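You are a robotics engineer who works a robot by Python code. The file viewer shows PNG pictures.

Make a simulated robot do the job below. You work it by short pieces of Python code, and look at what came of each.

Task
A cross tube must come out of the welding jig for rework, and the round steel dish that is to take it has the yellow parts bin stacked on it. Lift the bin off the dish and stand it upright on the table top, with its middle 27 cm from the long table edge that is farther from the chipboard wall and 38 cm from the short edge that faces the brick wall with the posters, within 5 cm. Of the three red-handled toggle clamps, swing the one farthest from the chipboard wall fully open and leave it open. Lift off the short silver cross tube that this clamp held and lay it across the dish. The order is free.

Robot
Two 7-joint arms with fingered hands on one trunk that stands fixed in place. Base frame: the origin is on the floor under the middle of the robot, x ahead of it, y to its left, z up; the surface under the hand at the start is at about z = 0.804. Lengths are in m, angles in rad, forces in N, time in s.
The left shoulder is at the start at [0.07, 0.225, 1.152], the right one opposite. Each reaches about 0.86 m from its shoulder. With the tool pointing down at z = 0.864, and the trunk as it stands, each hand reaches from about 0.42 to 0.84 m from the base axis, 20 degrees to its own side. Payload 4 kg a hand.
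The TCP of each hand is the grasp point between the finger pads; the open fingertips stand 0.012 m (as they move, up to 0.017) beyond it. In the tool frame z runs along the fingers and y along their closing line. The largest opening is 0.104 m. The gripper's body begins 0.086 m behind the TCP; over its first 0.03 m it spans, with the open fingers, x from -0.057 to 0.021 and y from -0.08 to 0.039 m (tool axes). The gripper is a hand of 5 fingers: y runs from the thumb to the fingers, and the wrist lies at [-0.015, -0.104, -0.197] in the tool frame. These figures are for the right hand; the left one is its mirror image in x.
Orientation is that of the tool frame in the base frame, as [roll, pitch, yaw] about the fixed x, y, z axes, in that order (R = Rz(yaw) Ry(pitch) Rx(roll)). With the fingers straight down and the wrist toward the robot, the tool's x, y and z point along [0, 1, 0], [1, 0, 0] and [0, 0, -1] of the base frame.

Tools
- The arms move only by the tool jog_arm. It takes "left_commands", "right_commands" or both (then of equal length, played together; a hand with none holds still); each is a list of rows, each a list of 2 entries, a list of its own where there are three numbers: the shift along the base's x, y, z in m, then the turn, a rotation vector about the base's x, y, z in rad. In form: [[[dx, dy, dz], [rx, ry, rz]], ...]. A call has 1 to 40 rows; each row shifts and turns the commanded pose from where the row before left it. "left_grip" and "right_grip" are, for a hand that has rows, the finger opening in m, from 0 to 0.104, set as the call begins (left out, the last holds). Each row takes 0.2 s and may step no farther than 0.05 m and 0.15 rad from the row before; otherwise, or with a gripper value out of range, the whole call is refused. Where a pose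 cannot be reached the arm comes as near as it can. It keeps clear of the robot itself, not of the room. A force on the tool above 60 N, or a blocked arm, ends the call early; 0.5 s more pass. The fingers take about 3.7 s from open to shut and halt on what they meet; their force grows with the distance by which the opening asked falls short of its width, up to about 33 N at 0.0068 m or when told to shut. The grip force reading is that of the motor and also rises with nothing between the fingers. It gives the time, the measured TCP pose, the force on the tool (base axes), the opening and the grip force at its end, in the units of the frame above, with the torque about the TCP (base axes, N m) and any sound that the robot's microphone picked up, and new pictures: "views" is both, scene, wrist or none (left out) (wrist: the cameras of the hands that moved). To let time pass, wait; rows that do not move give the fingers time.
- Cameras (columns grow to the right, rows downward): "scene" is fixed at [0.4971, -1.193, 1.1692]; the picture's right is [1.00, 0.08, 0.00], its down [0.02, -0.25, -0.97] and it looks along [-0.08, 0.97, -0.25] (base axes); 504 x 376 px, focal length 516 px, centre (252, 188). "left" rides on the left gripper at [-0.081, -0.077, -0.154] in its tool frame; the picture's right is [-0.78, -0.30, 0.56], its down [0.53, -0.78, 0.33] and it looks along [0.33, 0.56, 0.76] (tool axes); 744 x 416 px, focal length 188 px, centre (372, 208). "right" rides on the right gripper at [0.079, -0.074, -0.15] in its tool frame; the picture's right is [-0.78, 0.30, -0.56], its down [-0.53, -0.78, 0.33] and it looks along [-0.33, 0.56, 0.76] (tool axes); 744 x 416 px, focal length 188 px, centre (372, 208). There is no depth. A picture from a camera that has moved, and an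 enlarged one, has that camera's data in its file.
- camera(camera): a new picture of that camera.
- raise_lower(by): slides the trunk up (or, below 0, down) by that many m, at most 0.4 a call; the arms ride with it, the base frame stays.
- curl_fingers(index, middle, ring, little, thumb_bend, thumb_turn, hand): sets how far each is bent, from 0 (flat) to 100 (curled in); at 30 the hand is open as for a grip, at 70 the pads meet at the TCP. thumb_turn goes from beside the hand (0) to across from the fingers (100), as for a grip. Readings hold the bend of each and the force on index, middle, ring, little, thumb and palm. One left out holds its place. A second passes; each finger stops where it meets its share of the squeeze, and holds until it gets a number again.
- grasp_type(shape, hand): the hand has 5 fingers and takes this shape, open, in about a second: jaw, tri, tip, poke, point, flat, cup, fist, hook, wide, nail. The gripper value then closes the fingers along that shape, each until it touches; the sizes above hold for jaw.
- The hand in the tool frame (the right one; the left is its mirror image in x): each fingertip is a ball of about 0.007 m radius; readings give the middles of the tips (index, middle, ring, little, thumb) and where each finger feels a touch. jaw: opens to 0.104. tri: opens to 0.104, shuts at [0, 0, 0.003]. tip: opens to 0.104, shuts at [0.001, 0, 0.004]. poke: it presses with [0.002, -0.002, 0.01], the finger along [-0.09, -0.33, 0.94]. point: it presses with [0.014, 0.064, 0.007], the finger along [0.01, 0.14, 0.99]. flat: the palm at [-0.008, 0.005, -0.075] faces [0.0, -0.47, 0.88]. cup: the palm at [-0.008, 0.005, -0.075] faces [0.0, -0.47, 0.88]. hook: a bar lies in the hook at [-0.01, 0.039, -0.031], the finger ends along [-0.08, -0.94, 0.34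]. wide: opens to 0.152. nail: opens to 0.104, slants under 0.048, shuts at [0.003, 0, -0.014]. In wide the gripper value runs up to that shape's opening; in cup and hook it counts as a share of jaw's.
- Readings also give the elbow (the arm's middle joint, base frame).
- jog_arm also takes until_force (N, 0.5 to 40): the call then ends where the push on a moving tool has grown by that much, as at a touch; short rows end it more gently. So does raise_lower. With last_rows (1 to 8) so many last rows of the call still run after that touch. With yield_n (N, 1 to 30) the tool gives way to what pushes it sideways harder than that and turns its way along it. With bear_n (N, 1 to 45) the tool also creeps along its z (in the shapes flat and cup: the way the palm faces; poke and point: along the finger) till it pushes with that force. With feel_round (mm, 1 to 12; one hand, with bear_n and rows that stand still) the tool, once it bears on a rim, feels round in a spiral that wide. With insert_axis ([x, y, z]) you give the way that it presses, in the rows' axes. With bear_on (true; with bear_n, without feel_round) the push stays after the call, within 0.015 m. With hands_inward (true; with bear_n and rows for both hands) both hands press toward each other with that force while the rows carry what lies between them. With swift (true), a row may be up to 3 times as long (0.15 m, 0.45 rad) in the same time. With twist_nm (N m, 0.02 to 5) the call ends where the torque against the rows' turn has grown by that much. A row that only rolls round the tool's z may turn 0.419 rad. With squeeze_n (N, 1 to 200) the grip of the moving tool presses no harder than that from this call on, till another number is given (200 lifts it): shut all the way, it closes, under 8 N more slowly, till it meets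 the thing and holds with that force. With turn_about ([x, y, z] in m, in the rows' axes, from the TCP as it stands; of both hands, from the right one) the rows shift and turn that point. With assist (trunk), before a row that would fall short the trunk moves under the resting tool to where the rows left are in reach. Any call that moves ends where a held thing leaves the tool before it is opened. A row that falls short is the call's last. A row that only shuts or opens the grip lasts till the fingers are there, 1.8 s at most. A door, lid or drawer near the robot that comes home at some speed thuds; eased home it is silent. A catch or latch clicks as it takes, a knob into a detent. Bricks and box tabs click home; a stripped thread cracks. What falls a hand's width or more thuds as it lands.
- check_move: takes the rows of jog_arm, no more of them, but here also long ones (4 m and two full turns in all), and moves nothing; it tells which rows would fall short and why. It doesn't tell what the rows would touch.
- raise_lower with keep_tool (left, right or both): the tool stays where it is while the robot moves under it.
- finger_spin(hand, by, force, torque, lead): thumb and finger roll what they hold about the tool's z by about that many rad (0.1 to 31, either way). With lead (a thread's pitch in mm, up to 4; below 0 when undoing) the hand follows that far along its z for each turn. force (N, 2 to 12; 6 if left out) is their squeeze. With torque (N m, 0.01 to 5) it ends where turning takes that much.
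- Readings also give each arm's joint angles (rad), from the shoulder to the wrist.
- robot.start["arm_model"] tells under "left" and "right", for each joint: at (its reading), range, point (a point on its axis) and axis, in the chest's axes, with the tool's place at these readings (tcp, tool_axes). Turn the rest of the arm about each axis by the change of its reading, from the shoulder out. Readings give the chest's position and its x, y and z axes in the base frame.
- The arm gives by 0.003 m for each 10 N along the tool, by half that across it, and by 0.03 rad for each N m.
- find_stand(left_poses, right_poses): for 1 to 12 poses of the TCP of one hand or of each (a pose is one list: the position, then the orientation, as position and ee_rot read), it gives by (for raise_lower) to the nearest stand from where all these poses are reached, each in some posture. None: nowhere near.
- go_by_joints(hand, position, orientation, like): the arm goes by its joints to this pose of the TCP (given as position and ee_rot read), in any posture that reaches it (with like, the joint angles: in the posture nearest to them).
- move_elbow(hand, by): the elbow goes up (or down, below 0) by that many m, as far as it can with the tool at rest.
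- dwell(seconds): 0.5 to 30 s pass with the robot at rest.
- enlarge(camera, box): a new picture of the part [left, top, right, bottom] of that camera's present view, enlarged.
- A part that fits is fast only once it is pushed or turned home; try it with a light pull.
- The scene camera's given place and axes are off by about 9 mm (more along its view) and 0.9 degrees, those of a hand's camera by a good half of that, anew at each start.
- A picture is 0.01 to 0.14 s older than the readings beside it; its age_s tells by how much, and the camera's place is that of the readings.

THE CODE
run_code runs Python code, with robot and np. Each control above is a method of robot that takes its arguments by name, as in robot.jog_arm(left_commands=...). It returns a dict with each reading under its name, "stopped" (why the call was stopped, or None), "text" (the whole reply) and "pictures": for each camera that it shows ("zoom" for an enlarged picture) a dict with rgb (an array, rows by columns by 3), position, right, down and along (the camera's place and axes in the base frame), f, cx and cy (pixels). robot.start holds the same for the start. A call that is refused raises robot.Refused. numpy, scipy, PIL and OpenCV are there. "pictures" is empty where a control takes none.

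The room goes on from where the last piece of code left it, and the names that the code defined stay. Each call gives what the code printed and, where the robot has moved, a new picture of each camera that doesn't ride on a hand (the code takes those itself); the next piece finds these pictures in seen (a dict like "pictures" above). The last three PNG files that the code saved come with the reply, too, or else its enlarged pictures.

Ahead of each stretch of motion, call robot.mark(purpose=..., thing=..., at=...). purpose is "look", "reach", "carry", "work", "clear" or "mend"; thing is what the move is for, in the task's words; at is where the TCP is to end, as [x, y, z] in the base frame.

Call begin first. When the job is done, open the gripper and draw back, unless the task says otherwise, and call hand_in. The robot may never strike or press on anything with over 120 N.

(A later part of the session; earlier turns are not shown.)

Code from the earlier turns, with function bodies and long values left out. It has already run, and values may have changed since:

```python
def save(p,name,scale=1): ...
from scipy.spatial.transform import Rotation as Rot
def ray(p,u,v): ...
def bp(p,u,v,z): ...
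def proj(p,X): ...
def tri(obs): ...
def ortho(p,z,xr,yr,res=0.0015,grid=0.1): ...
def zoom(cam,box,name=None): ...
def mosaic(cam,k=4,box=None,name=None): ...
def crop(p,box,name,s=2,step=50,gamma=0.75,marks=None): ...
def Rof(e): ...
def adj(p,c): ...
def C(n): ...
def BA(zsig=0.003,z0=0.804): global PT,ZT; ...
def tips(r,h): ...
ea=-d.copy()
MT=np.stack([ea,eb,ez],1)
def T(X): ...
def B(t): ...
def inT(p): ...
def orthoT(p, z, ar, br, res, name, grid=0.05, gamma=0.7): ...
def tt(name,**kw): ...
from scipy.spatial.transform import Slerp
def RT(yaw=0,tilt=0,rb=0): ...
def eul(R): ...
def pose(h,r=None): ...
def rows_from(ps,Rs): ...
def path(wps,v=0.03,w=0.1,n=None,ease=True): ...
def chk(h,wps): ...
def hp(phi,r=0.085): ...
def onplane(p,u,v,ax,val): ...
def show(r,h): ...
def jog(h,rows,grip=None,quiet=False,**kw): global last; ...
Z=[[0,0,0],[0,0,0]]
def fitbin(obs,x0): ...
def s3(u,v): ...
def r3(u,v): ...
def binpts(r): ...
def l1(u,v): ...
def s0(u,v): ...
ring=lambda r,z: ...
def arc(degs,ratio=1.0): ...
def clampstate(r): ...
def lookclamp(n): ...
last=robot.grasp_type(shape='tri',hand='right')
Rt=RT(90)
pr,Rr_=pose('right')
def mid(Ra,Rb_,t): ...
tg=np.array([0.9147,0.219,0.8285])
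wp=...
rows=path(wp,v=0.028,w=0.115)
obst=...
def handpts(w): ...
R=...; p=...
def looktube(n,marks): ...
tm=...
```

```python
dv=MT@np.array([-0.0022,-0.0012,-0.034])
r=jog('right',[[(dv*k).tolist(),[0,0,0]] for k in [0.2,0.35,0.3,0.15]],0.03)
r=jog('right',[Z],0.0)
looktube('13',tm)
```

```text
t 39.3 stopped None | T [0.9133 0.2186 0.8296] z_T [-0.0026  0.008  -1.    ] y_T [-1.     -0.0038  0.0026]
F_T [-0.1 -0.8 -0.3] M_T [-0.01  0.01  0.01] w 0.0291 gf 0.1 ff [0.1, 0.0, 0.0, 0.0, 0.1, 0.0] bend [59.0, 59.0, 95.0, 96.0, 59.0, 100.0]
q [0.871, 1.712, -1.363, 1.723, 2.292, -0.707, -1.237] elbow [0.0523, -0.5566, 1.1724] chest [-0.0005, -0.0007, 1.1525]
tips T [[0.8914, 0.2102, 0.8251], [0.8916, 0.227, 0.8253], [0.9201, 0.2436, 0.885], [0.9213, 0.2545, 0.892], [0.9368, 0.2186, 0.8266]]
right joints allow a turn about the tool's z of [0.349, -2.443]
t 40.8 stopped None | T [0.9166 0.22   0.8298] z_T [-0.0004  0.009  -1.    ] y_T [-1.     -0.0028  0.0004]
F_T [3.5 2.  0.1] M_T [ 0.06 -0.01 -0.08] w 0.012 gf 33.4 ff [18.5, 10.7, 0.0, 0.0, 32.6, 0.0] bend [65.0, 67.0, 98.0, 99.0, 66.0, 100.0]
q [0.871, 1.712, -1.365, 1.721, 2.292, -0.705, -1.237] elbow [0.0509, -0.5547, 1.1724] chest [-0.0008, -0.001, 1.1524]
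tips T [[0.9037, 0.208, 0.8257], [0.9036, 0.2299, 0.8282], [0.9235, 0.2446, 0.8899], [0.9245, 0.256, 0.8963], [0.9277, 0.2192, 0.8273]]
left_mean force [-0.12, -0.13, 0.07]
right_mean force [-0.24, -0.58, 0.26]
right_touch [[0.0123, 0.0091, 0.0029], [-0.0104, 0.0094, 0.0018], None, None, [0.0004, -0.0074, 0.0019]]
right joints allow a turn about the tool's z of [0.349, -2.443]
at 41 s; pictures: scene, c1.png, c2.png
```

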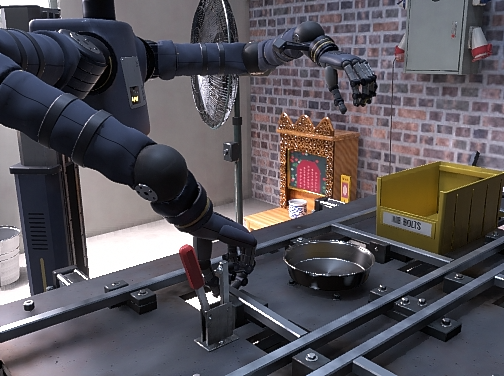

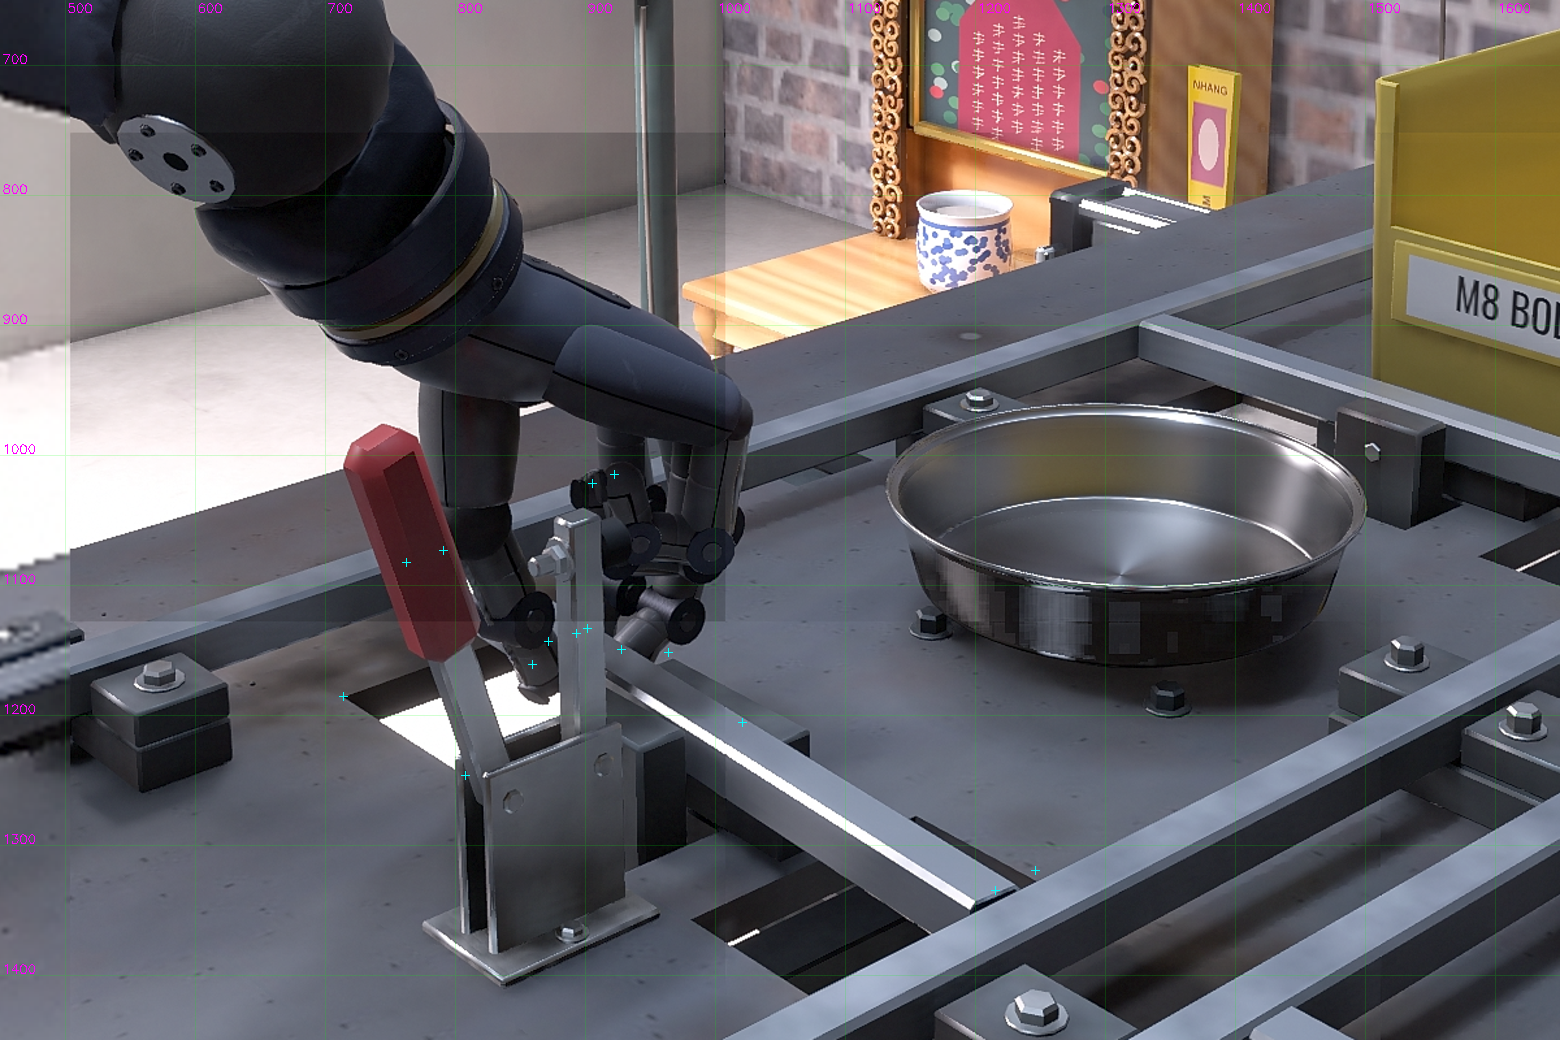

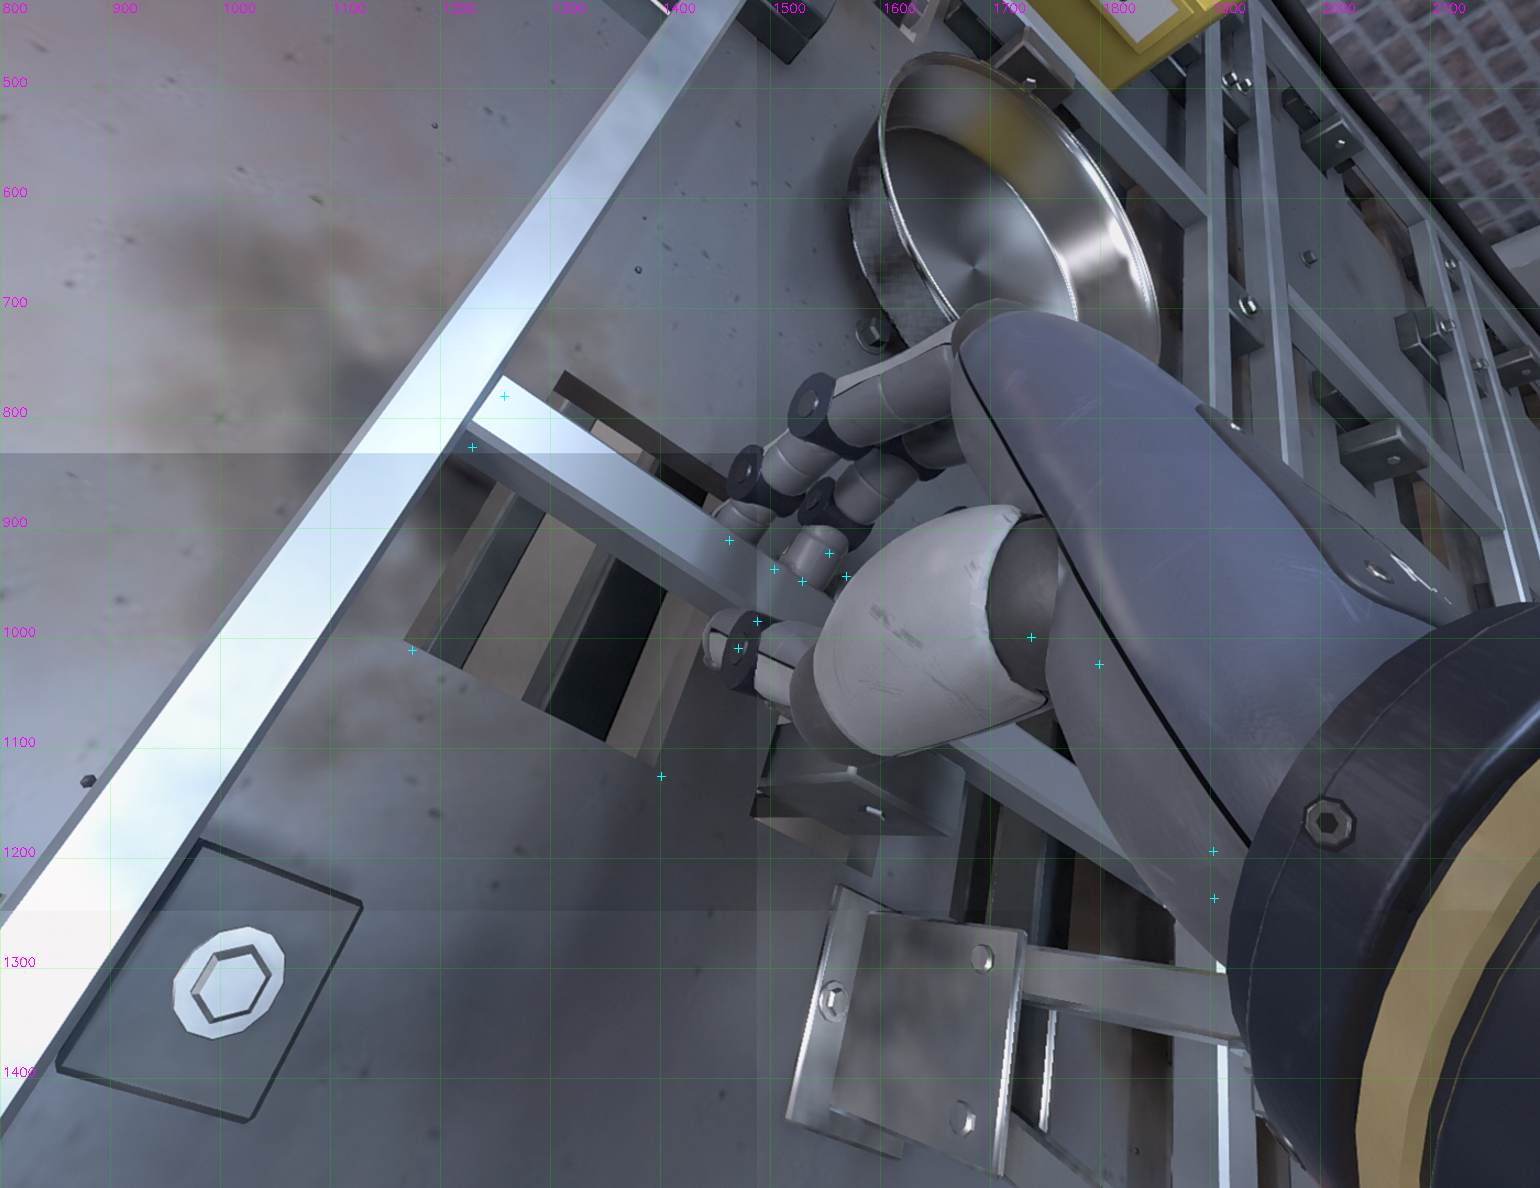

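```python
robot.mark(purpose='carry',thing='short silver cross tube',at=B([0.733,0.22,0.859]).tolist())
rows=[[(MT@np.array(v)).tolist(),[0,0,0]] for v in [[0.002,0.001,0.002],[0,0,0.004]]+[[0,0,0.005]]*9]
r=jog('right',rows,until_force=14)
looktube('14',[])
mosaic('left',4,[380,0,744,200],'L14');crop(C('L14'),[1700,0,2976,830],'c3.png',1.2,100)
```

```text
t 43.4 stopped None | T [0.9149 0.2195 0.8822] z_T [-0.0006  0.006  -1.    ] y_T [-1.     -0.0078  0.0006]
F_T [-0.4  0.9 -0.7] M_T [-0.06  0.01  0.01] w 0.012 gf 33.0 ff [17.4, 11.9, 0.0, 0.0, 29.3, 0.0] bend [64.0, 67.0, 100.0, 100.0, 67.0, 100.0]
q [0.904, 1.778, -1.264, 1.768, 2.257, -0.817, -1.14] elbow [0.0339, -0.5551, 1.1852] chest [-0.0006, -0.0007, 1.1524]
tips T [[0.8994, 0.2143, 0.8782], [0.9019, 0.2293, 0.8806], [0.9184, 0.2441, 0.9477], [0.9191, 0.256, 0.9535], [0.9251, 0.2187, 0.8802]]
right_touch [[0.005, 0.0116, 0.0038], [-0.0104, 0.0089, 0.0021], None, None, [0.0, -0.0059, 0.0024]]
right joints allow a turn about the tool's z of [0.524, -2.443]
at 43 s; pictures: scene, c1.png, c2.png, c3.png
```

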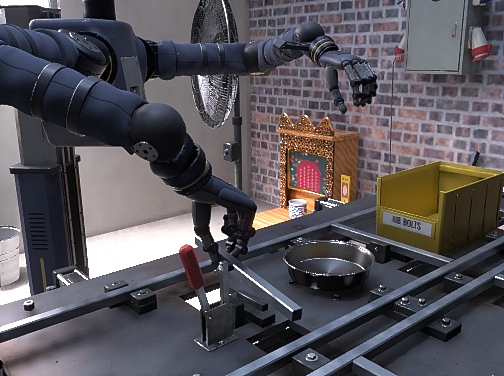

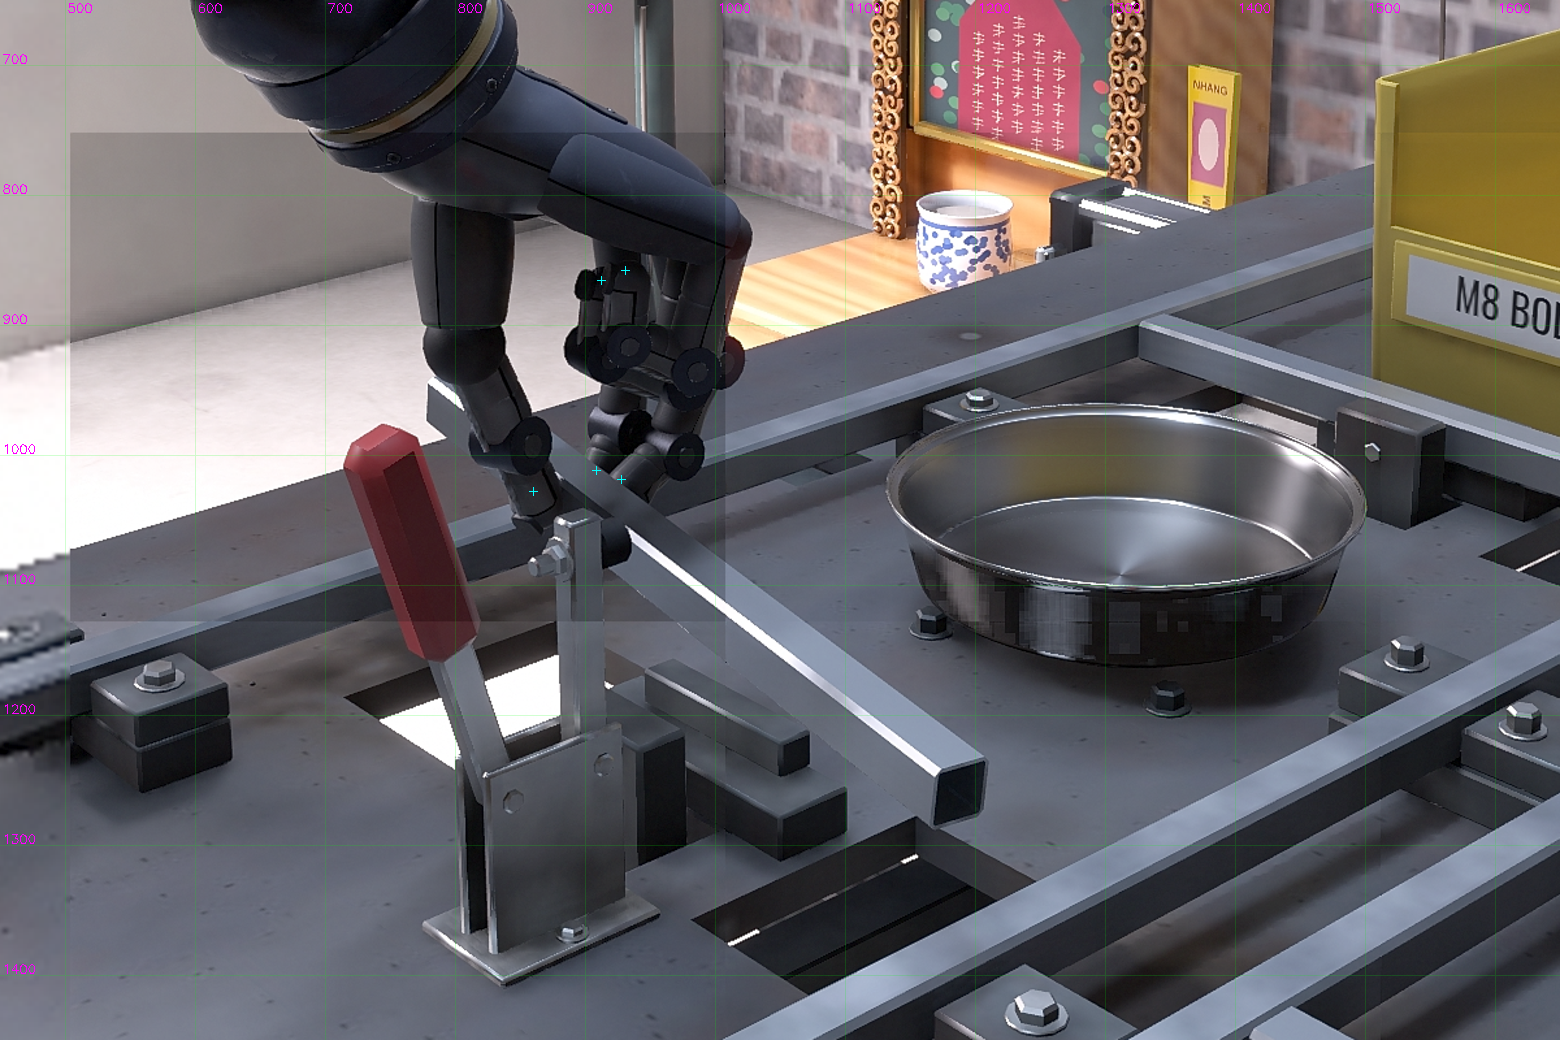

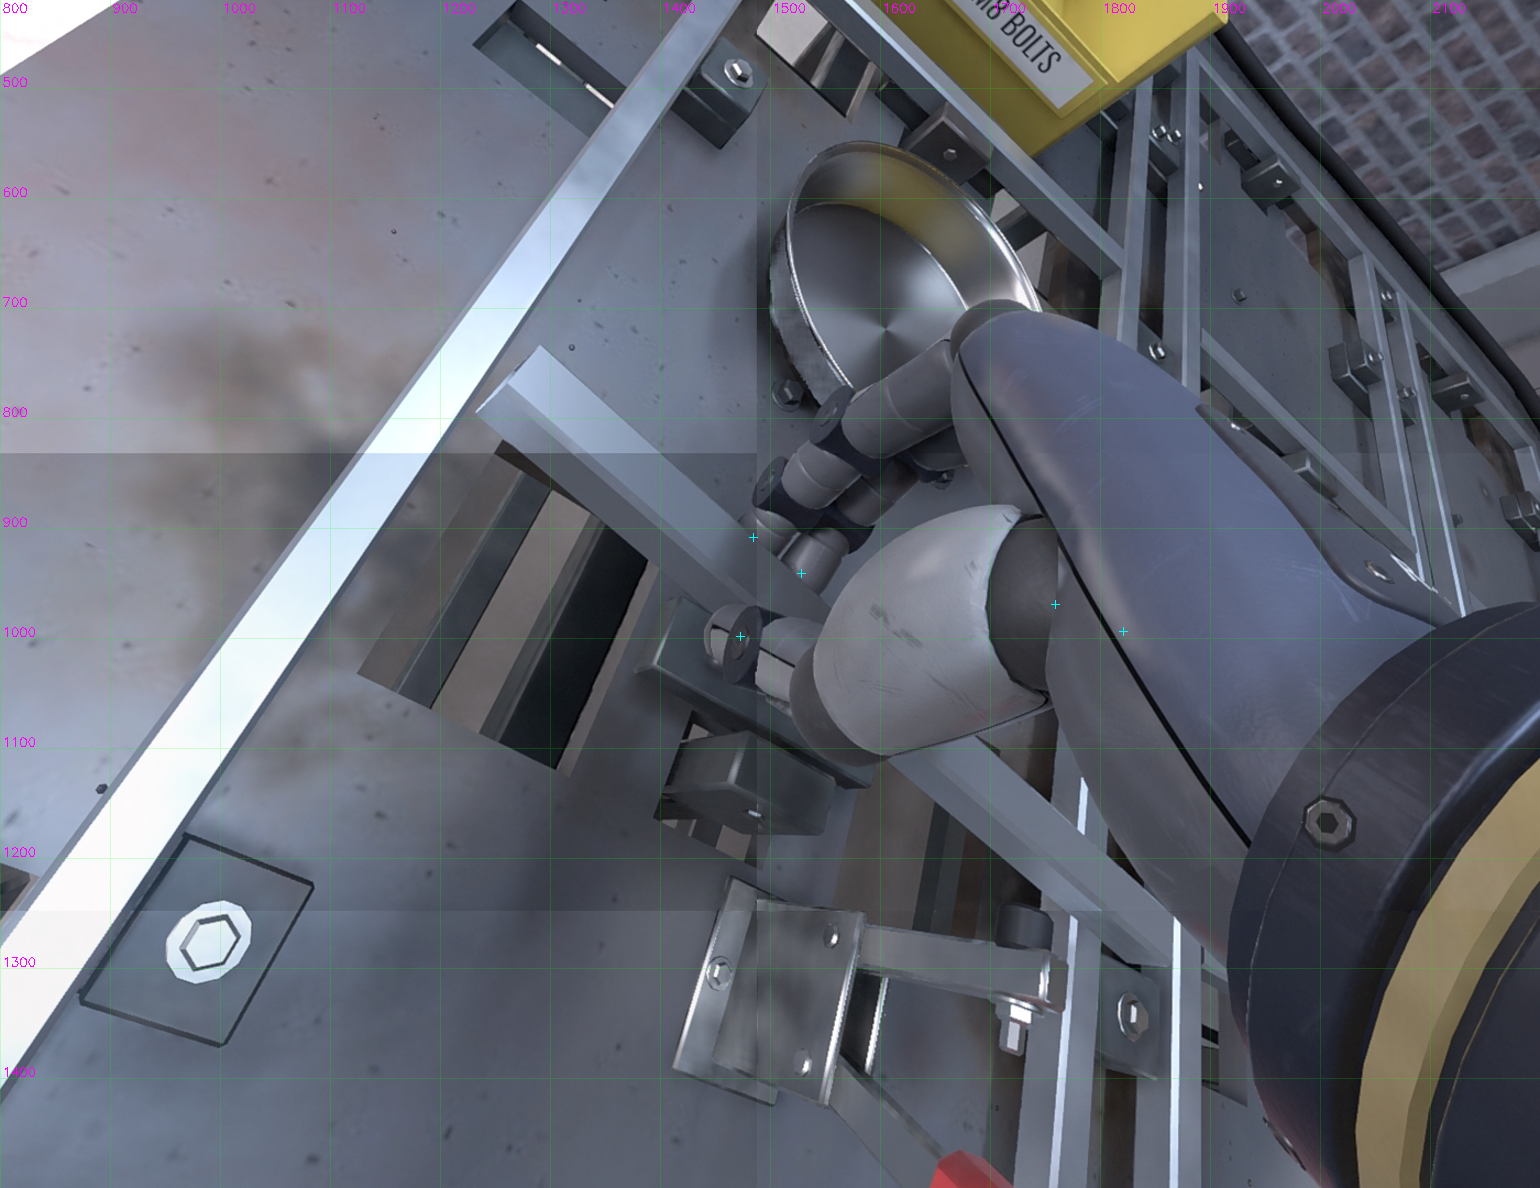

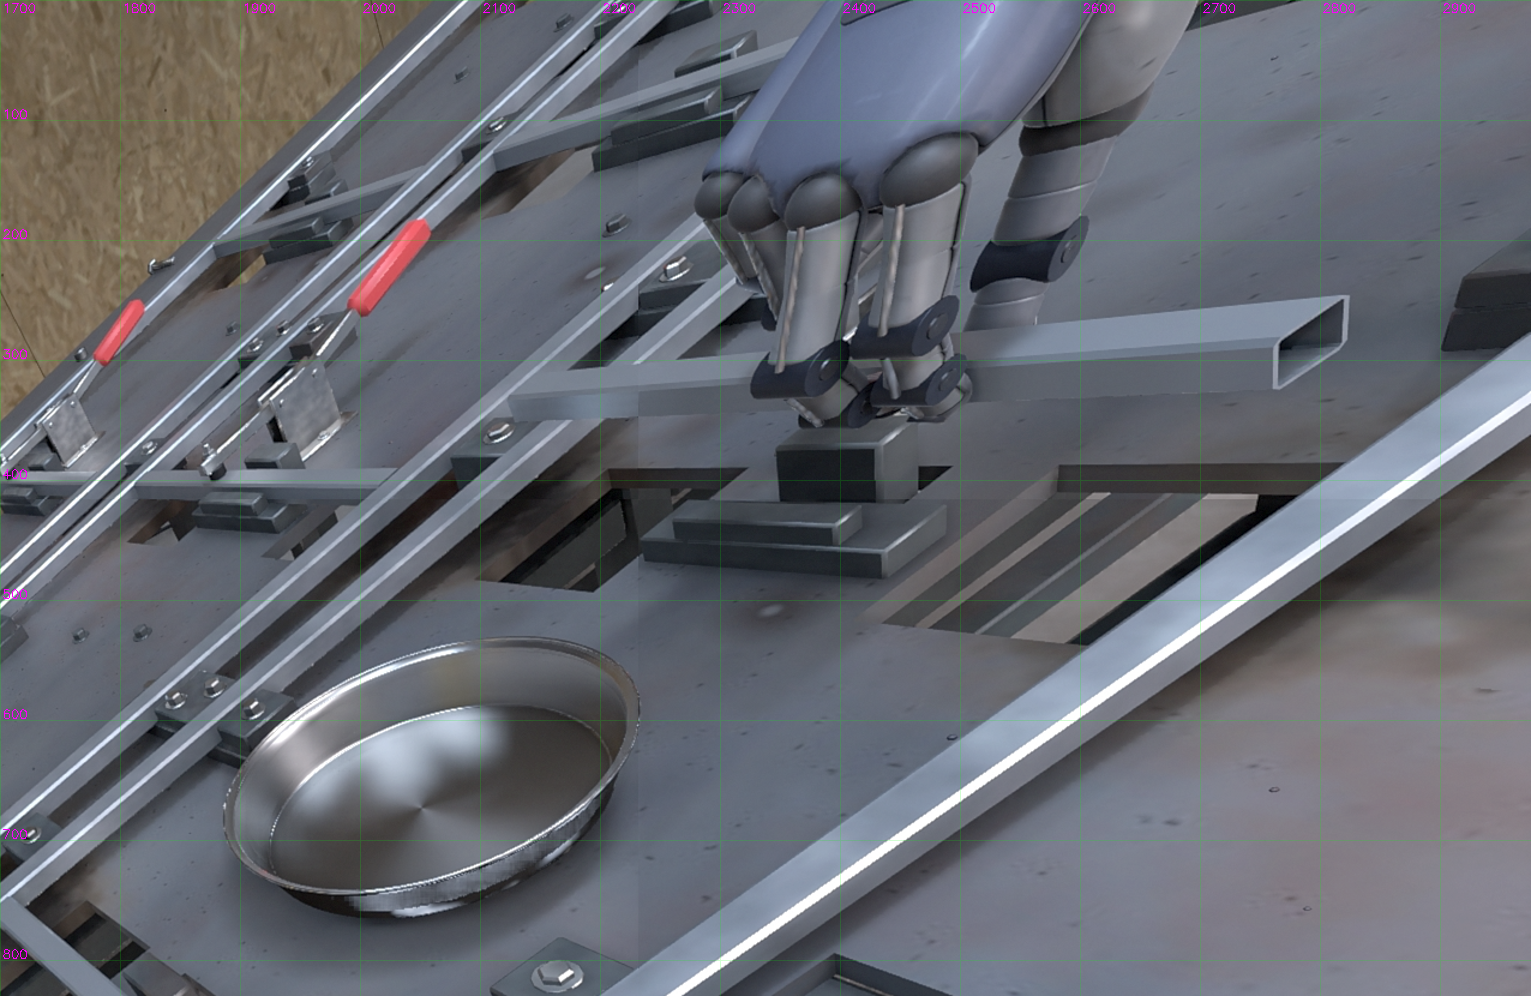

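```python
fs=lambda u,v:(450+u/1.3,650+v/1.3); fr=lambda u,v:(800+u/1.1,420+v/1.1); fl=lambda u,v:(1700+u/1.2,v/1.2)
n1=T(tt('near +a top',S14=fs(429,382),R14=fr(505,383),L14=fl(1348,296)))
n2=T(tt('near -a top',R14=fr(541,346),L14=fl(1274,341)))
n3=T(tt('near +a bot',S14=fs(426,421),R14=fr(476,411),L14=fl(1347,341)))
f1=T(tt('far +a top',S14=fs(934,768),L14=fl(546,371)))
f2=T(tt('far -a top',S14=fs(987,757),L14=fl(511,394)))
nt=(n1+n2)/2;ft=(f1+f2)/2;ax=ft-nt;print('len',np.linalg.norm(ax));ax/=np.linalg.norm(ax)
print('yaw',np.degrees(np.arctan2(ax[0],ax[1])),'pitch',np.degrees(np.arcsin(ax[2])),n1-n2,n1-n3,f1-f2)
cen=(nt+ft)/2-[0,0,0.008]
pr,Rr_=pose('right')
# level it (keep its heading)
axh=np.array([ax[0],ax[1],0]);axh/=np.linalg.norm(axh)
Q=Rot.from_rotvec(np.cross(ax,axh)).as_matrix()
Rp=MT@Q@MT.T@Rr_
place=np.array([0.7345,0.2724,0.846+0.008])+Q@(T(pr)-cen);print(cen,place)
```

```text
near +a top T [0.9097 0.1438 0.8903] B [ 0.3394 -0.4302  0.8903] [0.0015 0.0013 0.001 ]
near -a top T [0.8959 0.1459 0.891 ] B [ 0.3506 -0.4219  0.891 ] [0.0006 0.0006]
near +a bot T [0.911  0.1427 0.877 ] B [ 0.3377 -0.4303  0.877 ] [0.0011 0.0009 0.0008]
far +a top T [0.9424 0.397  0.8714] B [ 0.4955 -0.6322  0.8714] [0.0013 0.0013]
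far -a top T [0.9287 0.4017 0.8713] B [ 0.5085 -0.6258  0.8713] [0.0006 0.0006]
len 0.2573093000686496
yaw 7.330117391886907 pitch -4.287568621919465 [ 0.0138 -0.0021 -0.0007] [-0.0012  0.0011  0.0133] [ 0.0137 -0.0047  0.0001]
[0.9192 0.2721 0.873 ] [0.7301 0.2192 0.8592]
at 43 s; pictures: none, as the robot has not moved
```

```python
wp=[(pr,Rr_),(B([0.86,0.2195,0.894]),mid(Rr_,Rp,0.7)),(B(place+[0.018,0,0.029]),Rp),(B(place+[0,0,0.010]),Rp)]
r=jog('right',path(wp,v=0.022))
def tubepts(r):
    p,R=pose('right',r);Qq=MT.T@R@Rr_.T@MT
    return [B(T(p)+Qq@(x-T(pr))) for x in [n1,n2,n3,f1,f2]]
def lookdish(n):
    mosaic('scene',4,[130,100,500,376],'S'+n);mosaic('right',4,[200,110,550,416],'R'+n);mosaic('left',4,[380,0,744,310],'L'+n)
    crop(C('S'+n),[650,650,1750,1450],'c1.png',1.4,100,marks=tp)
    crop(C('R'+n),[1000,550,2200,1500],'c2.png',1.1,100,marks=tp)
    crop(C('L'+n),[1700,300,2500,900],'c3.png',1.6,100,marks=tp)
tp=tubepts(last);print(T(tp))
lookdish('15')
```

```text
t 46.0 stopped None | T [0.7296 0.2206 0.8665] z_T [ 0.0102  0.082  -0.9966] y_T [-0.9999 -0.0039 -0.0106]
F_T [ 0.1  0.2 -0.2] M_T [0.06 0.04 0.03] w 0.0102 gf 33.1 ff [15.8, 15.7, 0.0, 0.0, 31.4, 0.0] bend [66.0, 64.0, 100.0, 100.0, 66.0, 100.0]
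q [0.988, 1.312, -1.141, 1.765, 1.604, -0.848, -0.473] elbow [0.1608, -0.5387, 1.1002] chest [-0.0005, -0.0005, 1.152]
tips T [[0.7185, 0.2089, 0.8626], [0.7131, 0.2287, 0.865], [0.7325, 0.2402, 0.9338], [0.7332, 0.2516, 0.9404], [0.7395, 0.225, 0.8649]]
right_touch [[0.0102, 0.0073, 0.0023], [-0.0085, 0.0117, 0.0019], None, None, [-0.0029, -0.0059, 0.0024]]
right joints allow a turn about the tool's z of [2.967, -2.793]
[[0.7242 0.1446 0.8688]
 [0.7104 0.1467 0.8694]
 [0.7255 0.1445 0.8555]
 [0.7578 0.3983 0.8696]
 [0.7442 0.4031 0.8697]]
at 46 s; pictures: scene, c1.png, c2.png, c3.png
```

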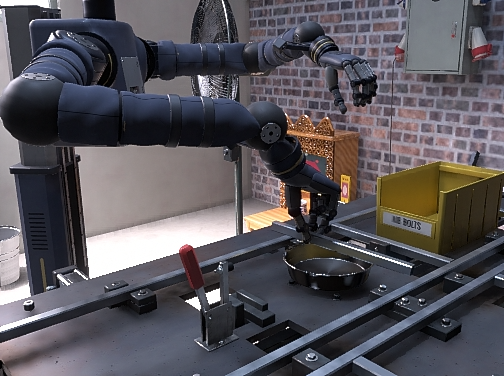

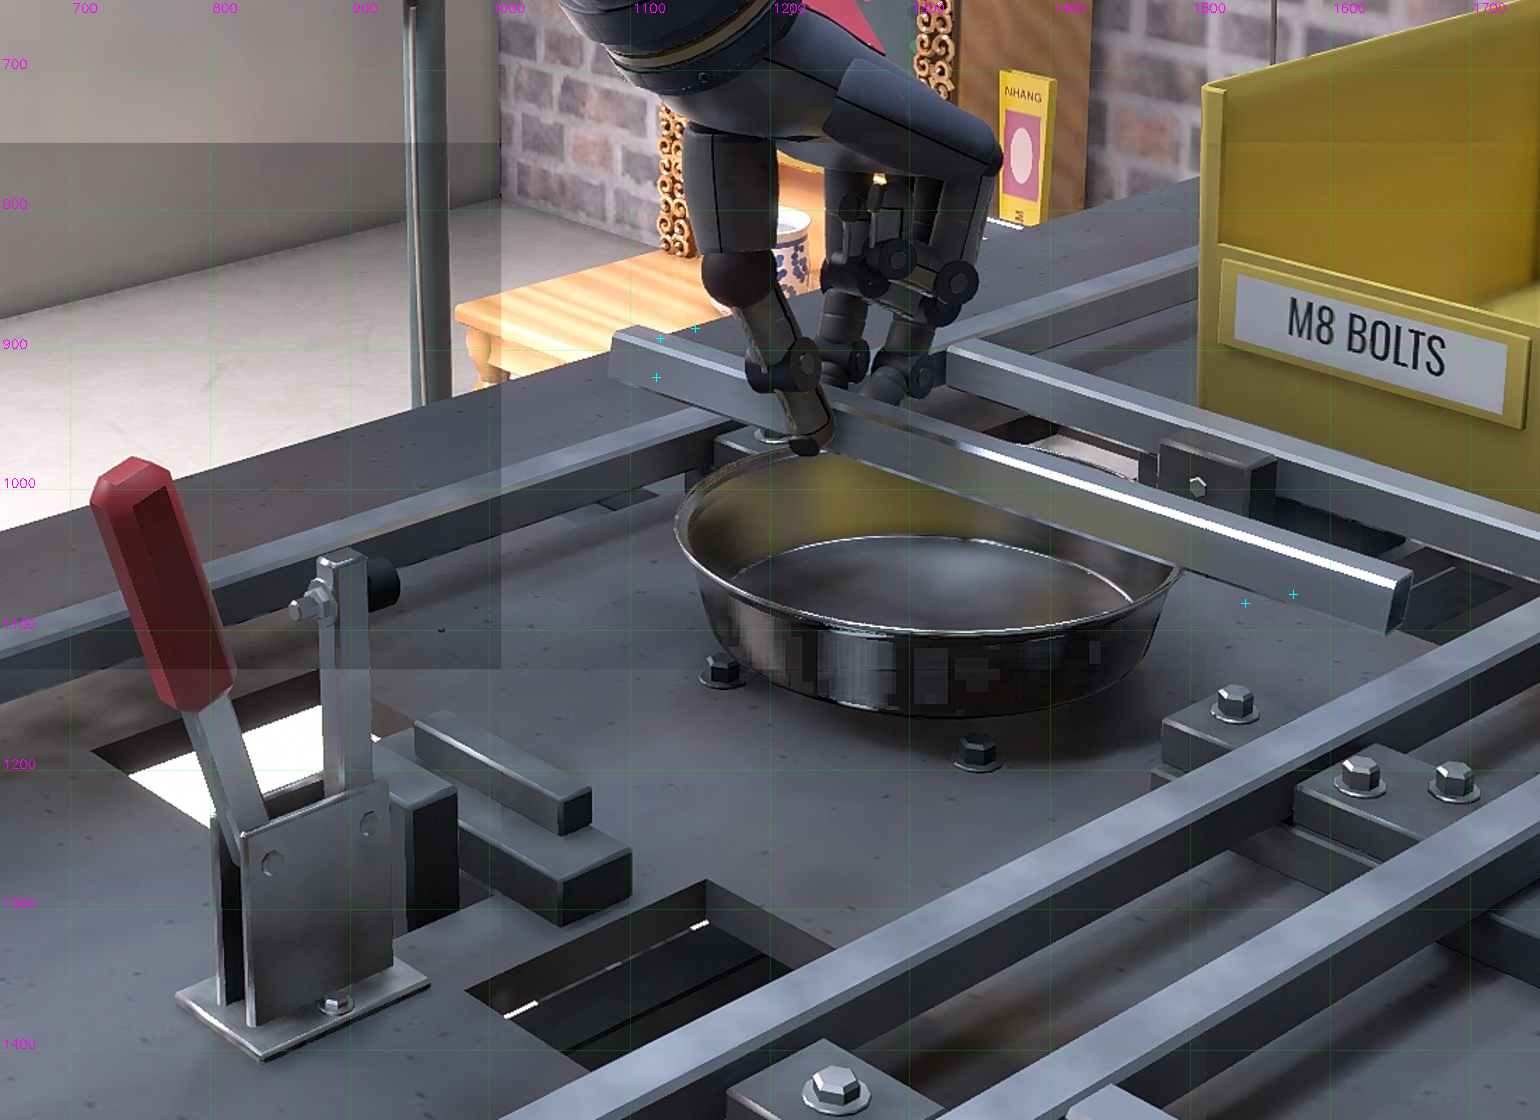

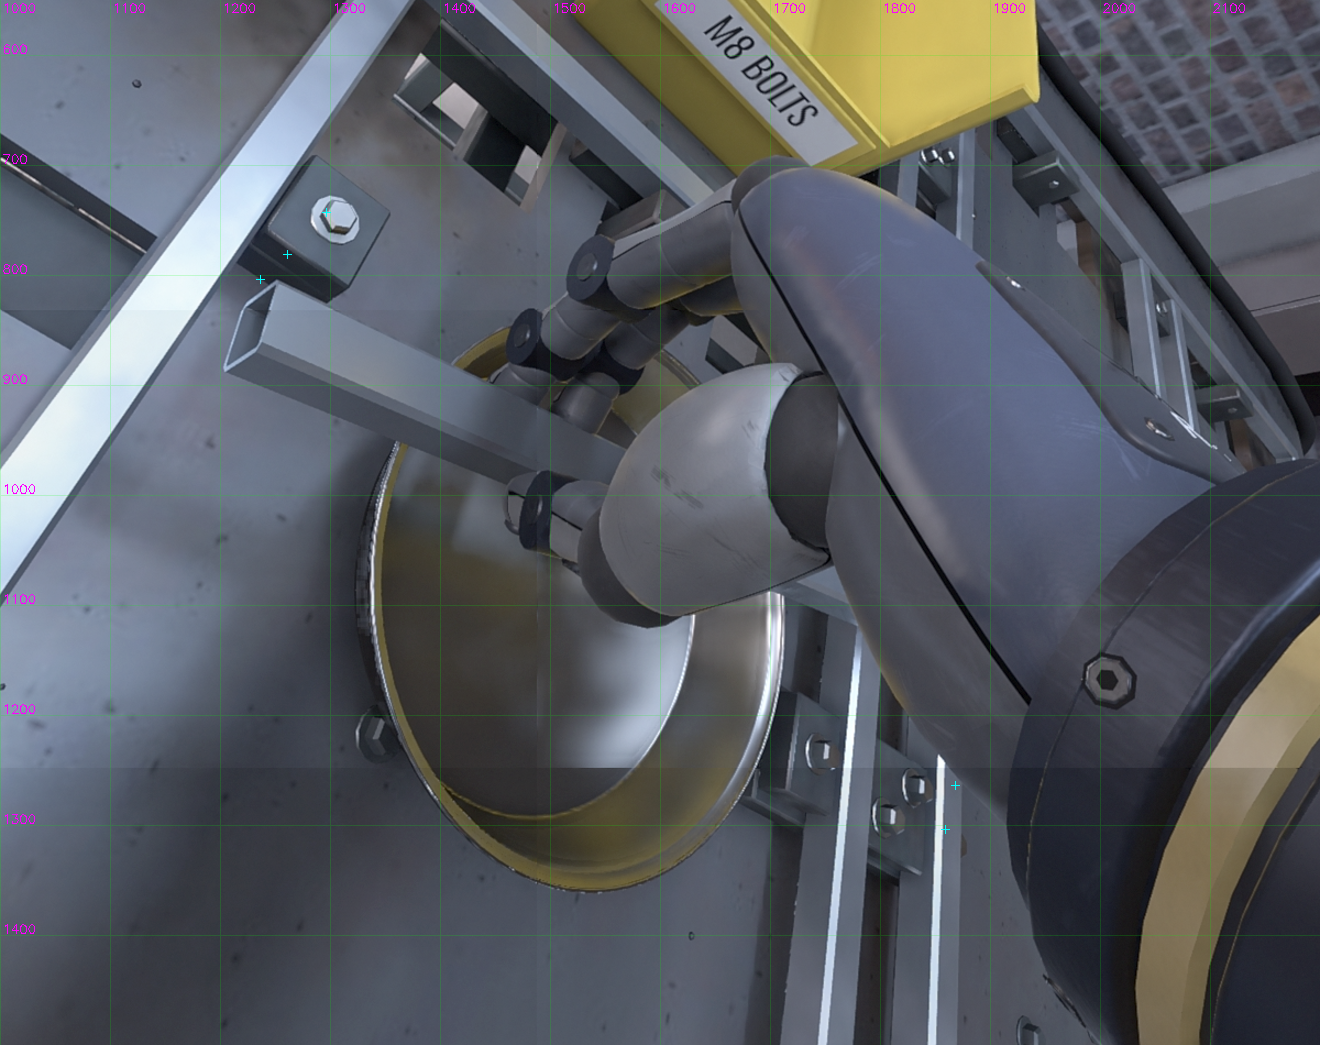

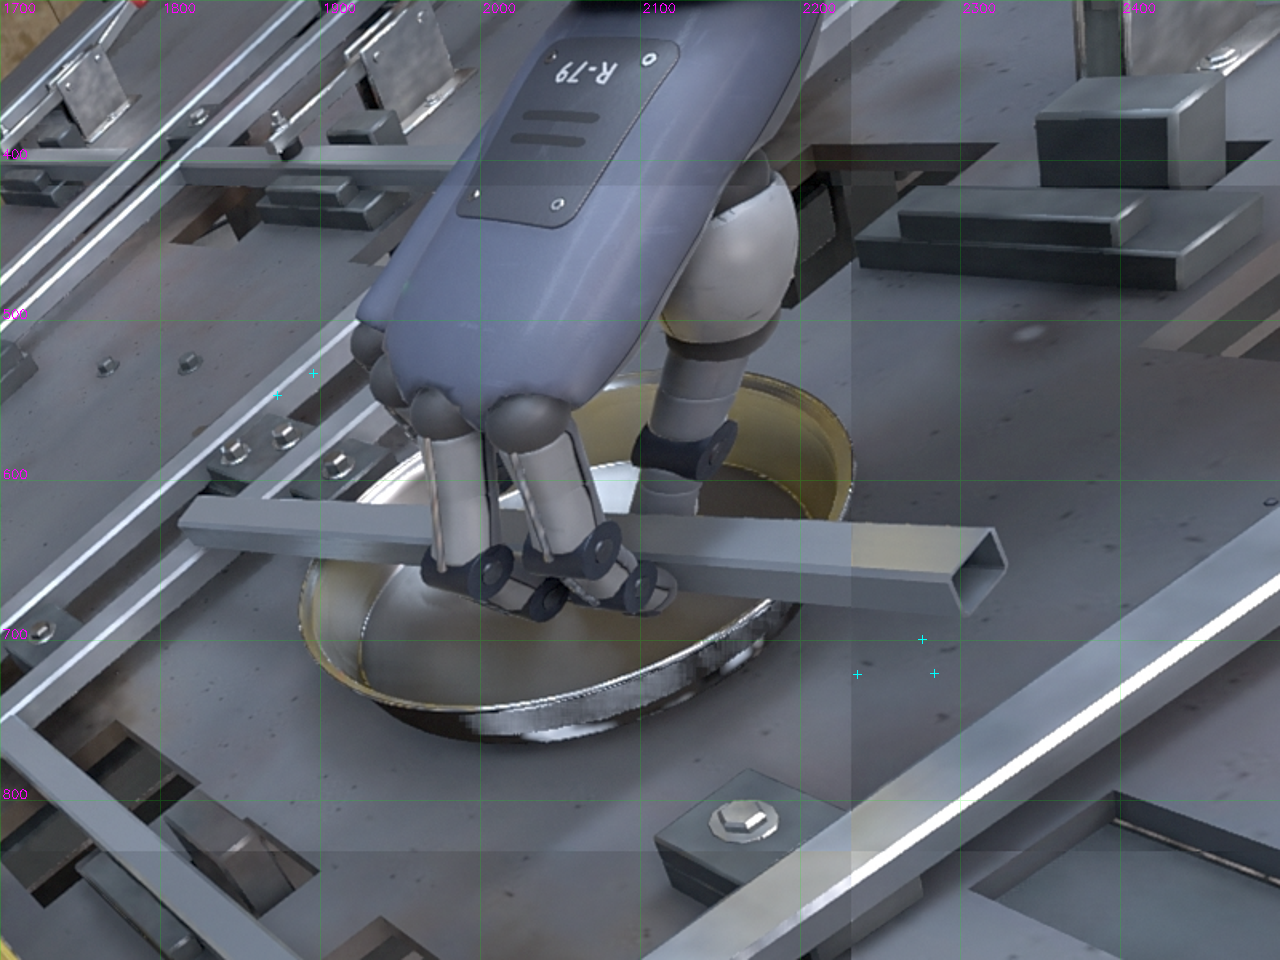

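```python
fs=lambda u,v:(650+u/1.4,650+v/1.4); fr=lambda u,v:(1000+u/1.1,550+v/1.1); fl=lambda u,v:(1700+u/1.6,300+v/1.6)
n1=T(tt('near +a top',S15=fs(614,333),R15=fr(258,346),L15=fl(993,528)))
n2=T(tt('near -a top',S15=fs(637,325),R15=fr(277,282),L15=fl(950,576)))
n3=T(tt('near +a bot',S15=fs(609,376),R15=fr(224,370),L15=fl(1007,567)))
n4=T(tt('near -a bot',R15=fr(243,307),L15=fl(964,616)))
f1=T(tt('far +a top',S15=fs(1395,581),L15=fl(199,494)))
f2=T(tt('far -a top',S15=fs(1412,570),L15=fl(178,523)))
nt=(n1+n2)/2;ft=(f1+f2)/2;ax=ft-nt;print('len',np.linalg.norm(ax));ax/=np.linalg.norm(ax)
print('yaw',np.degrees(np.arctan2(ax[0],ax[1])),'pitch',np.degrees(np.arcsin(ax[2])),n1-n2,n1-n3,f1-f2)
cen=(nt+ft)/2-[0,0,0.008];print(cen)
```

```text
near +a top T [0.7489 0.1489 0.8779] B [ 0.4566 -0.32    0.8779] [0.0008 0.0013 0.0013]
near -a top T [0.7354 0.1459 0.877 ] B [ 0.464  -0.3083  0.877 ] [0.0008 0.0014 0.0016]
near +a bot T [0.7506 0.1485 0.8637] B [ 0.4551 -0.3209  0.8637] [0.0008 0.0015 0.0014]
near -a bot T [0.7365 0.1448 0.8639] B [ 0.4625 -0.3083  0.8639] [0.0015 0.0015]
far +a top T [0.6978 0.4024 0.8593] B [ 0.6722 -0.4629  0.8593] [0.0008 0.0008]
far -a top T [0.6836 0.3987 0.8573] B [ 0.6796 -0.4502  0.8573] [0.0006 0.0006]
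len 0.2590539098326248
yaw -11.497429625433611 pitch -4.240159110663654 [0.0135 0.0031 0.001 ] [-0.0017  0.0005  0.0142] [0.0142 0.0037 0.002 ]
[0.7164 0.274  0.8599]
at 46 s; pictures: none, as the robot has not moved
```

```python
rows=[[(MT@np.array(v)).tolist(),[0,0,0]] for v in [[0.003,0,-0.001],[0.004,0,-0.002],[0.004,0,-0.002],[0.001,0,-0.002],[0,0,-0.0015],[0,0,-0.001],[0,0,-0.001],[0,0,-0.001]]]
r=jog('right',rows,until_force=3)
tp=ring(0.074,0.846)[::2]
lookdish('16')
```

```text
t 48.1 stopped None | T [0.7422 0.2201 0.8561] z_T [ 0.0101  0.079  -0.9968] y_T [-0.9999 -0.005  -0.0106]
F_T [-1.1 -0.5 -0.2] M_T [-0.01  0.04  0.05] w 0.0099 gf 32.8 ff [9.1, 20.9, 0.0, 0.0, 30.2, 0.1] bend [72.0, 62.0, 100.0, 100.0, 66.0, 100.0]
q [0.953, 1.34, -1.148, 1.772, 1.621, -0.81, -0.504] elbow [0.1539, -0.5427, 1.1045] chest [-0.0006, -0.0007, 1.152]
tips T [[0.739, 0.2079, 0.8553], [0.7244, 0.2331, 0.8537], [0.7451, 0.2398, 0.9233], [0.7458, 0.2512, 0.9299], [0.7498, 0.2358, 0.8585]]
right_touch [[0.0102, -0.0004, 0.0], [-0.0153, 0.0141, 0.0029], None, None, [-0.0145, -0.0041, -0.0008]]
right joints allow a turn about the tool's z of [2.967, -2.793]
at 48 s; pictures: scene, c1.png, c2.png, c3.png
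```

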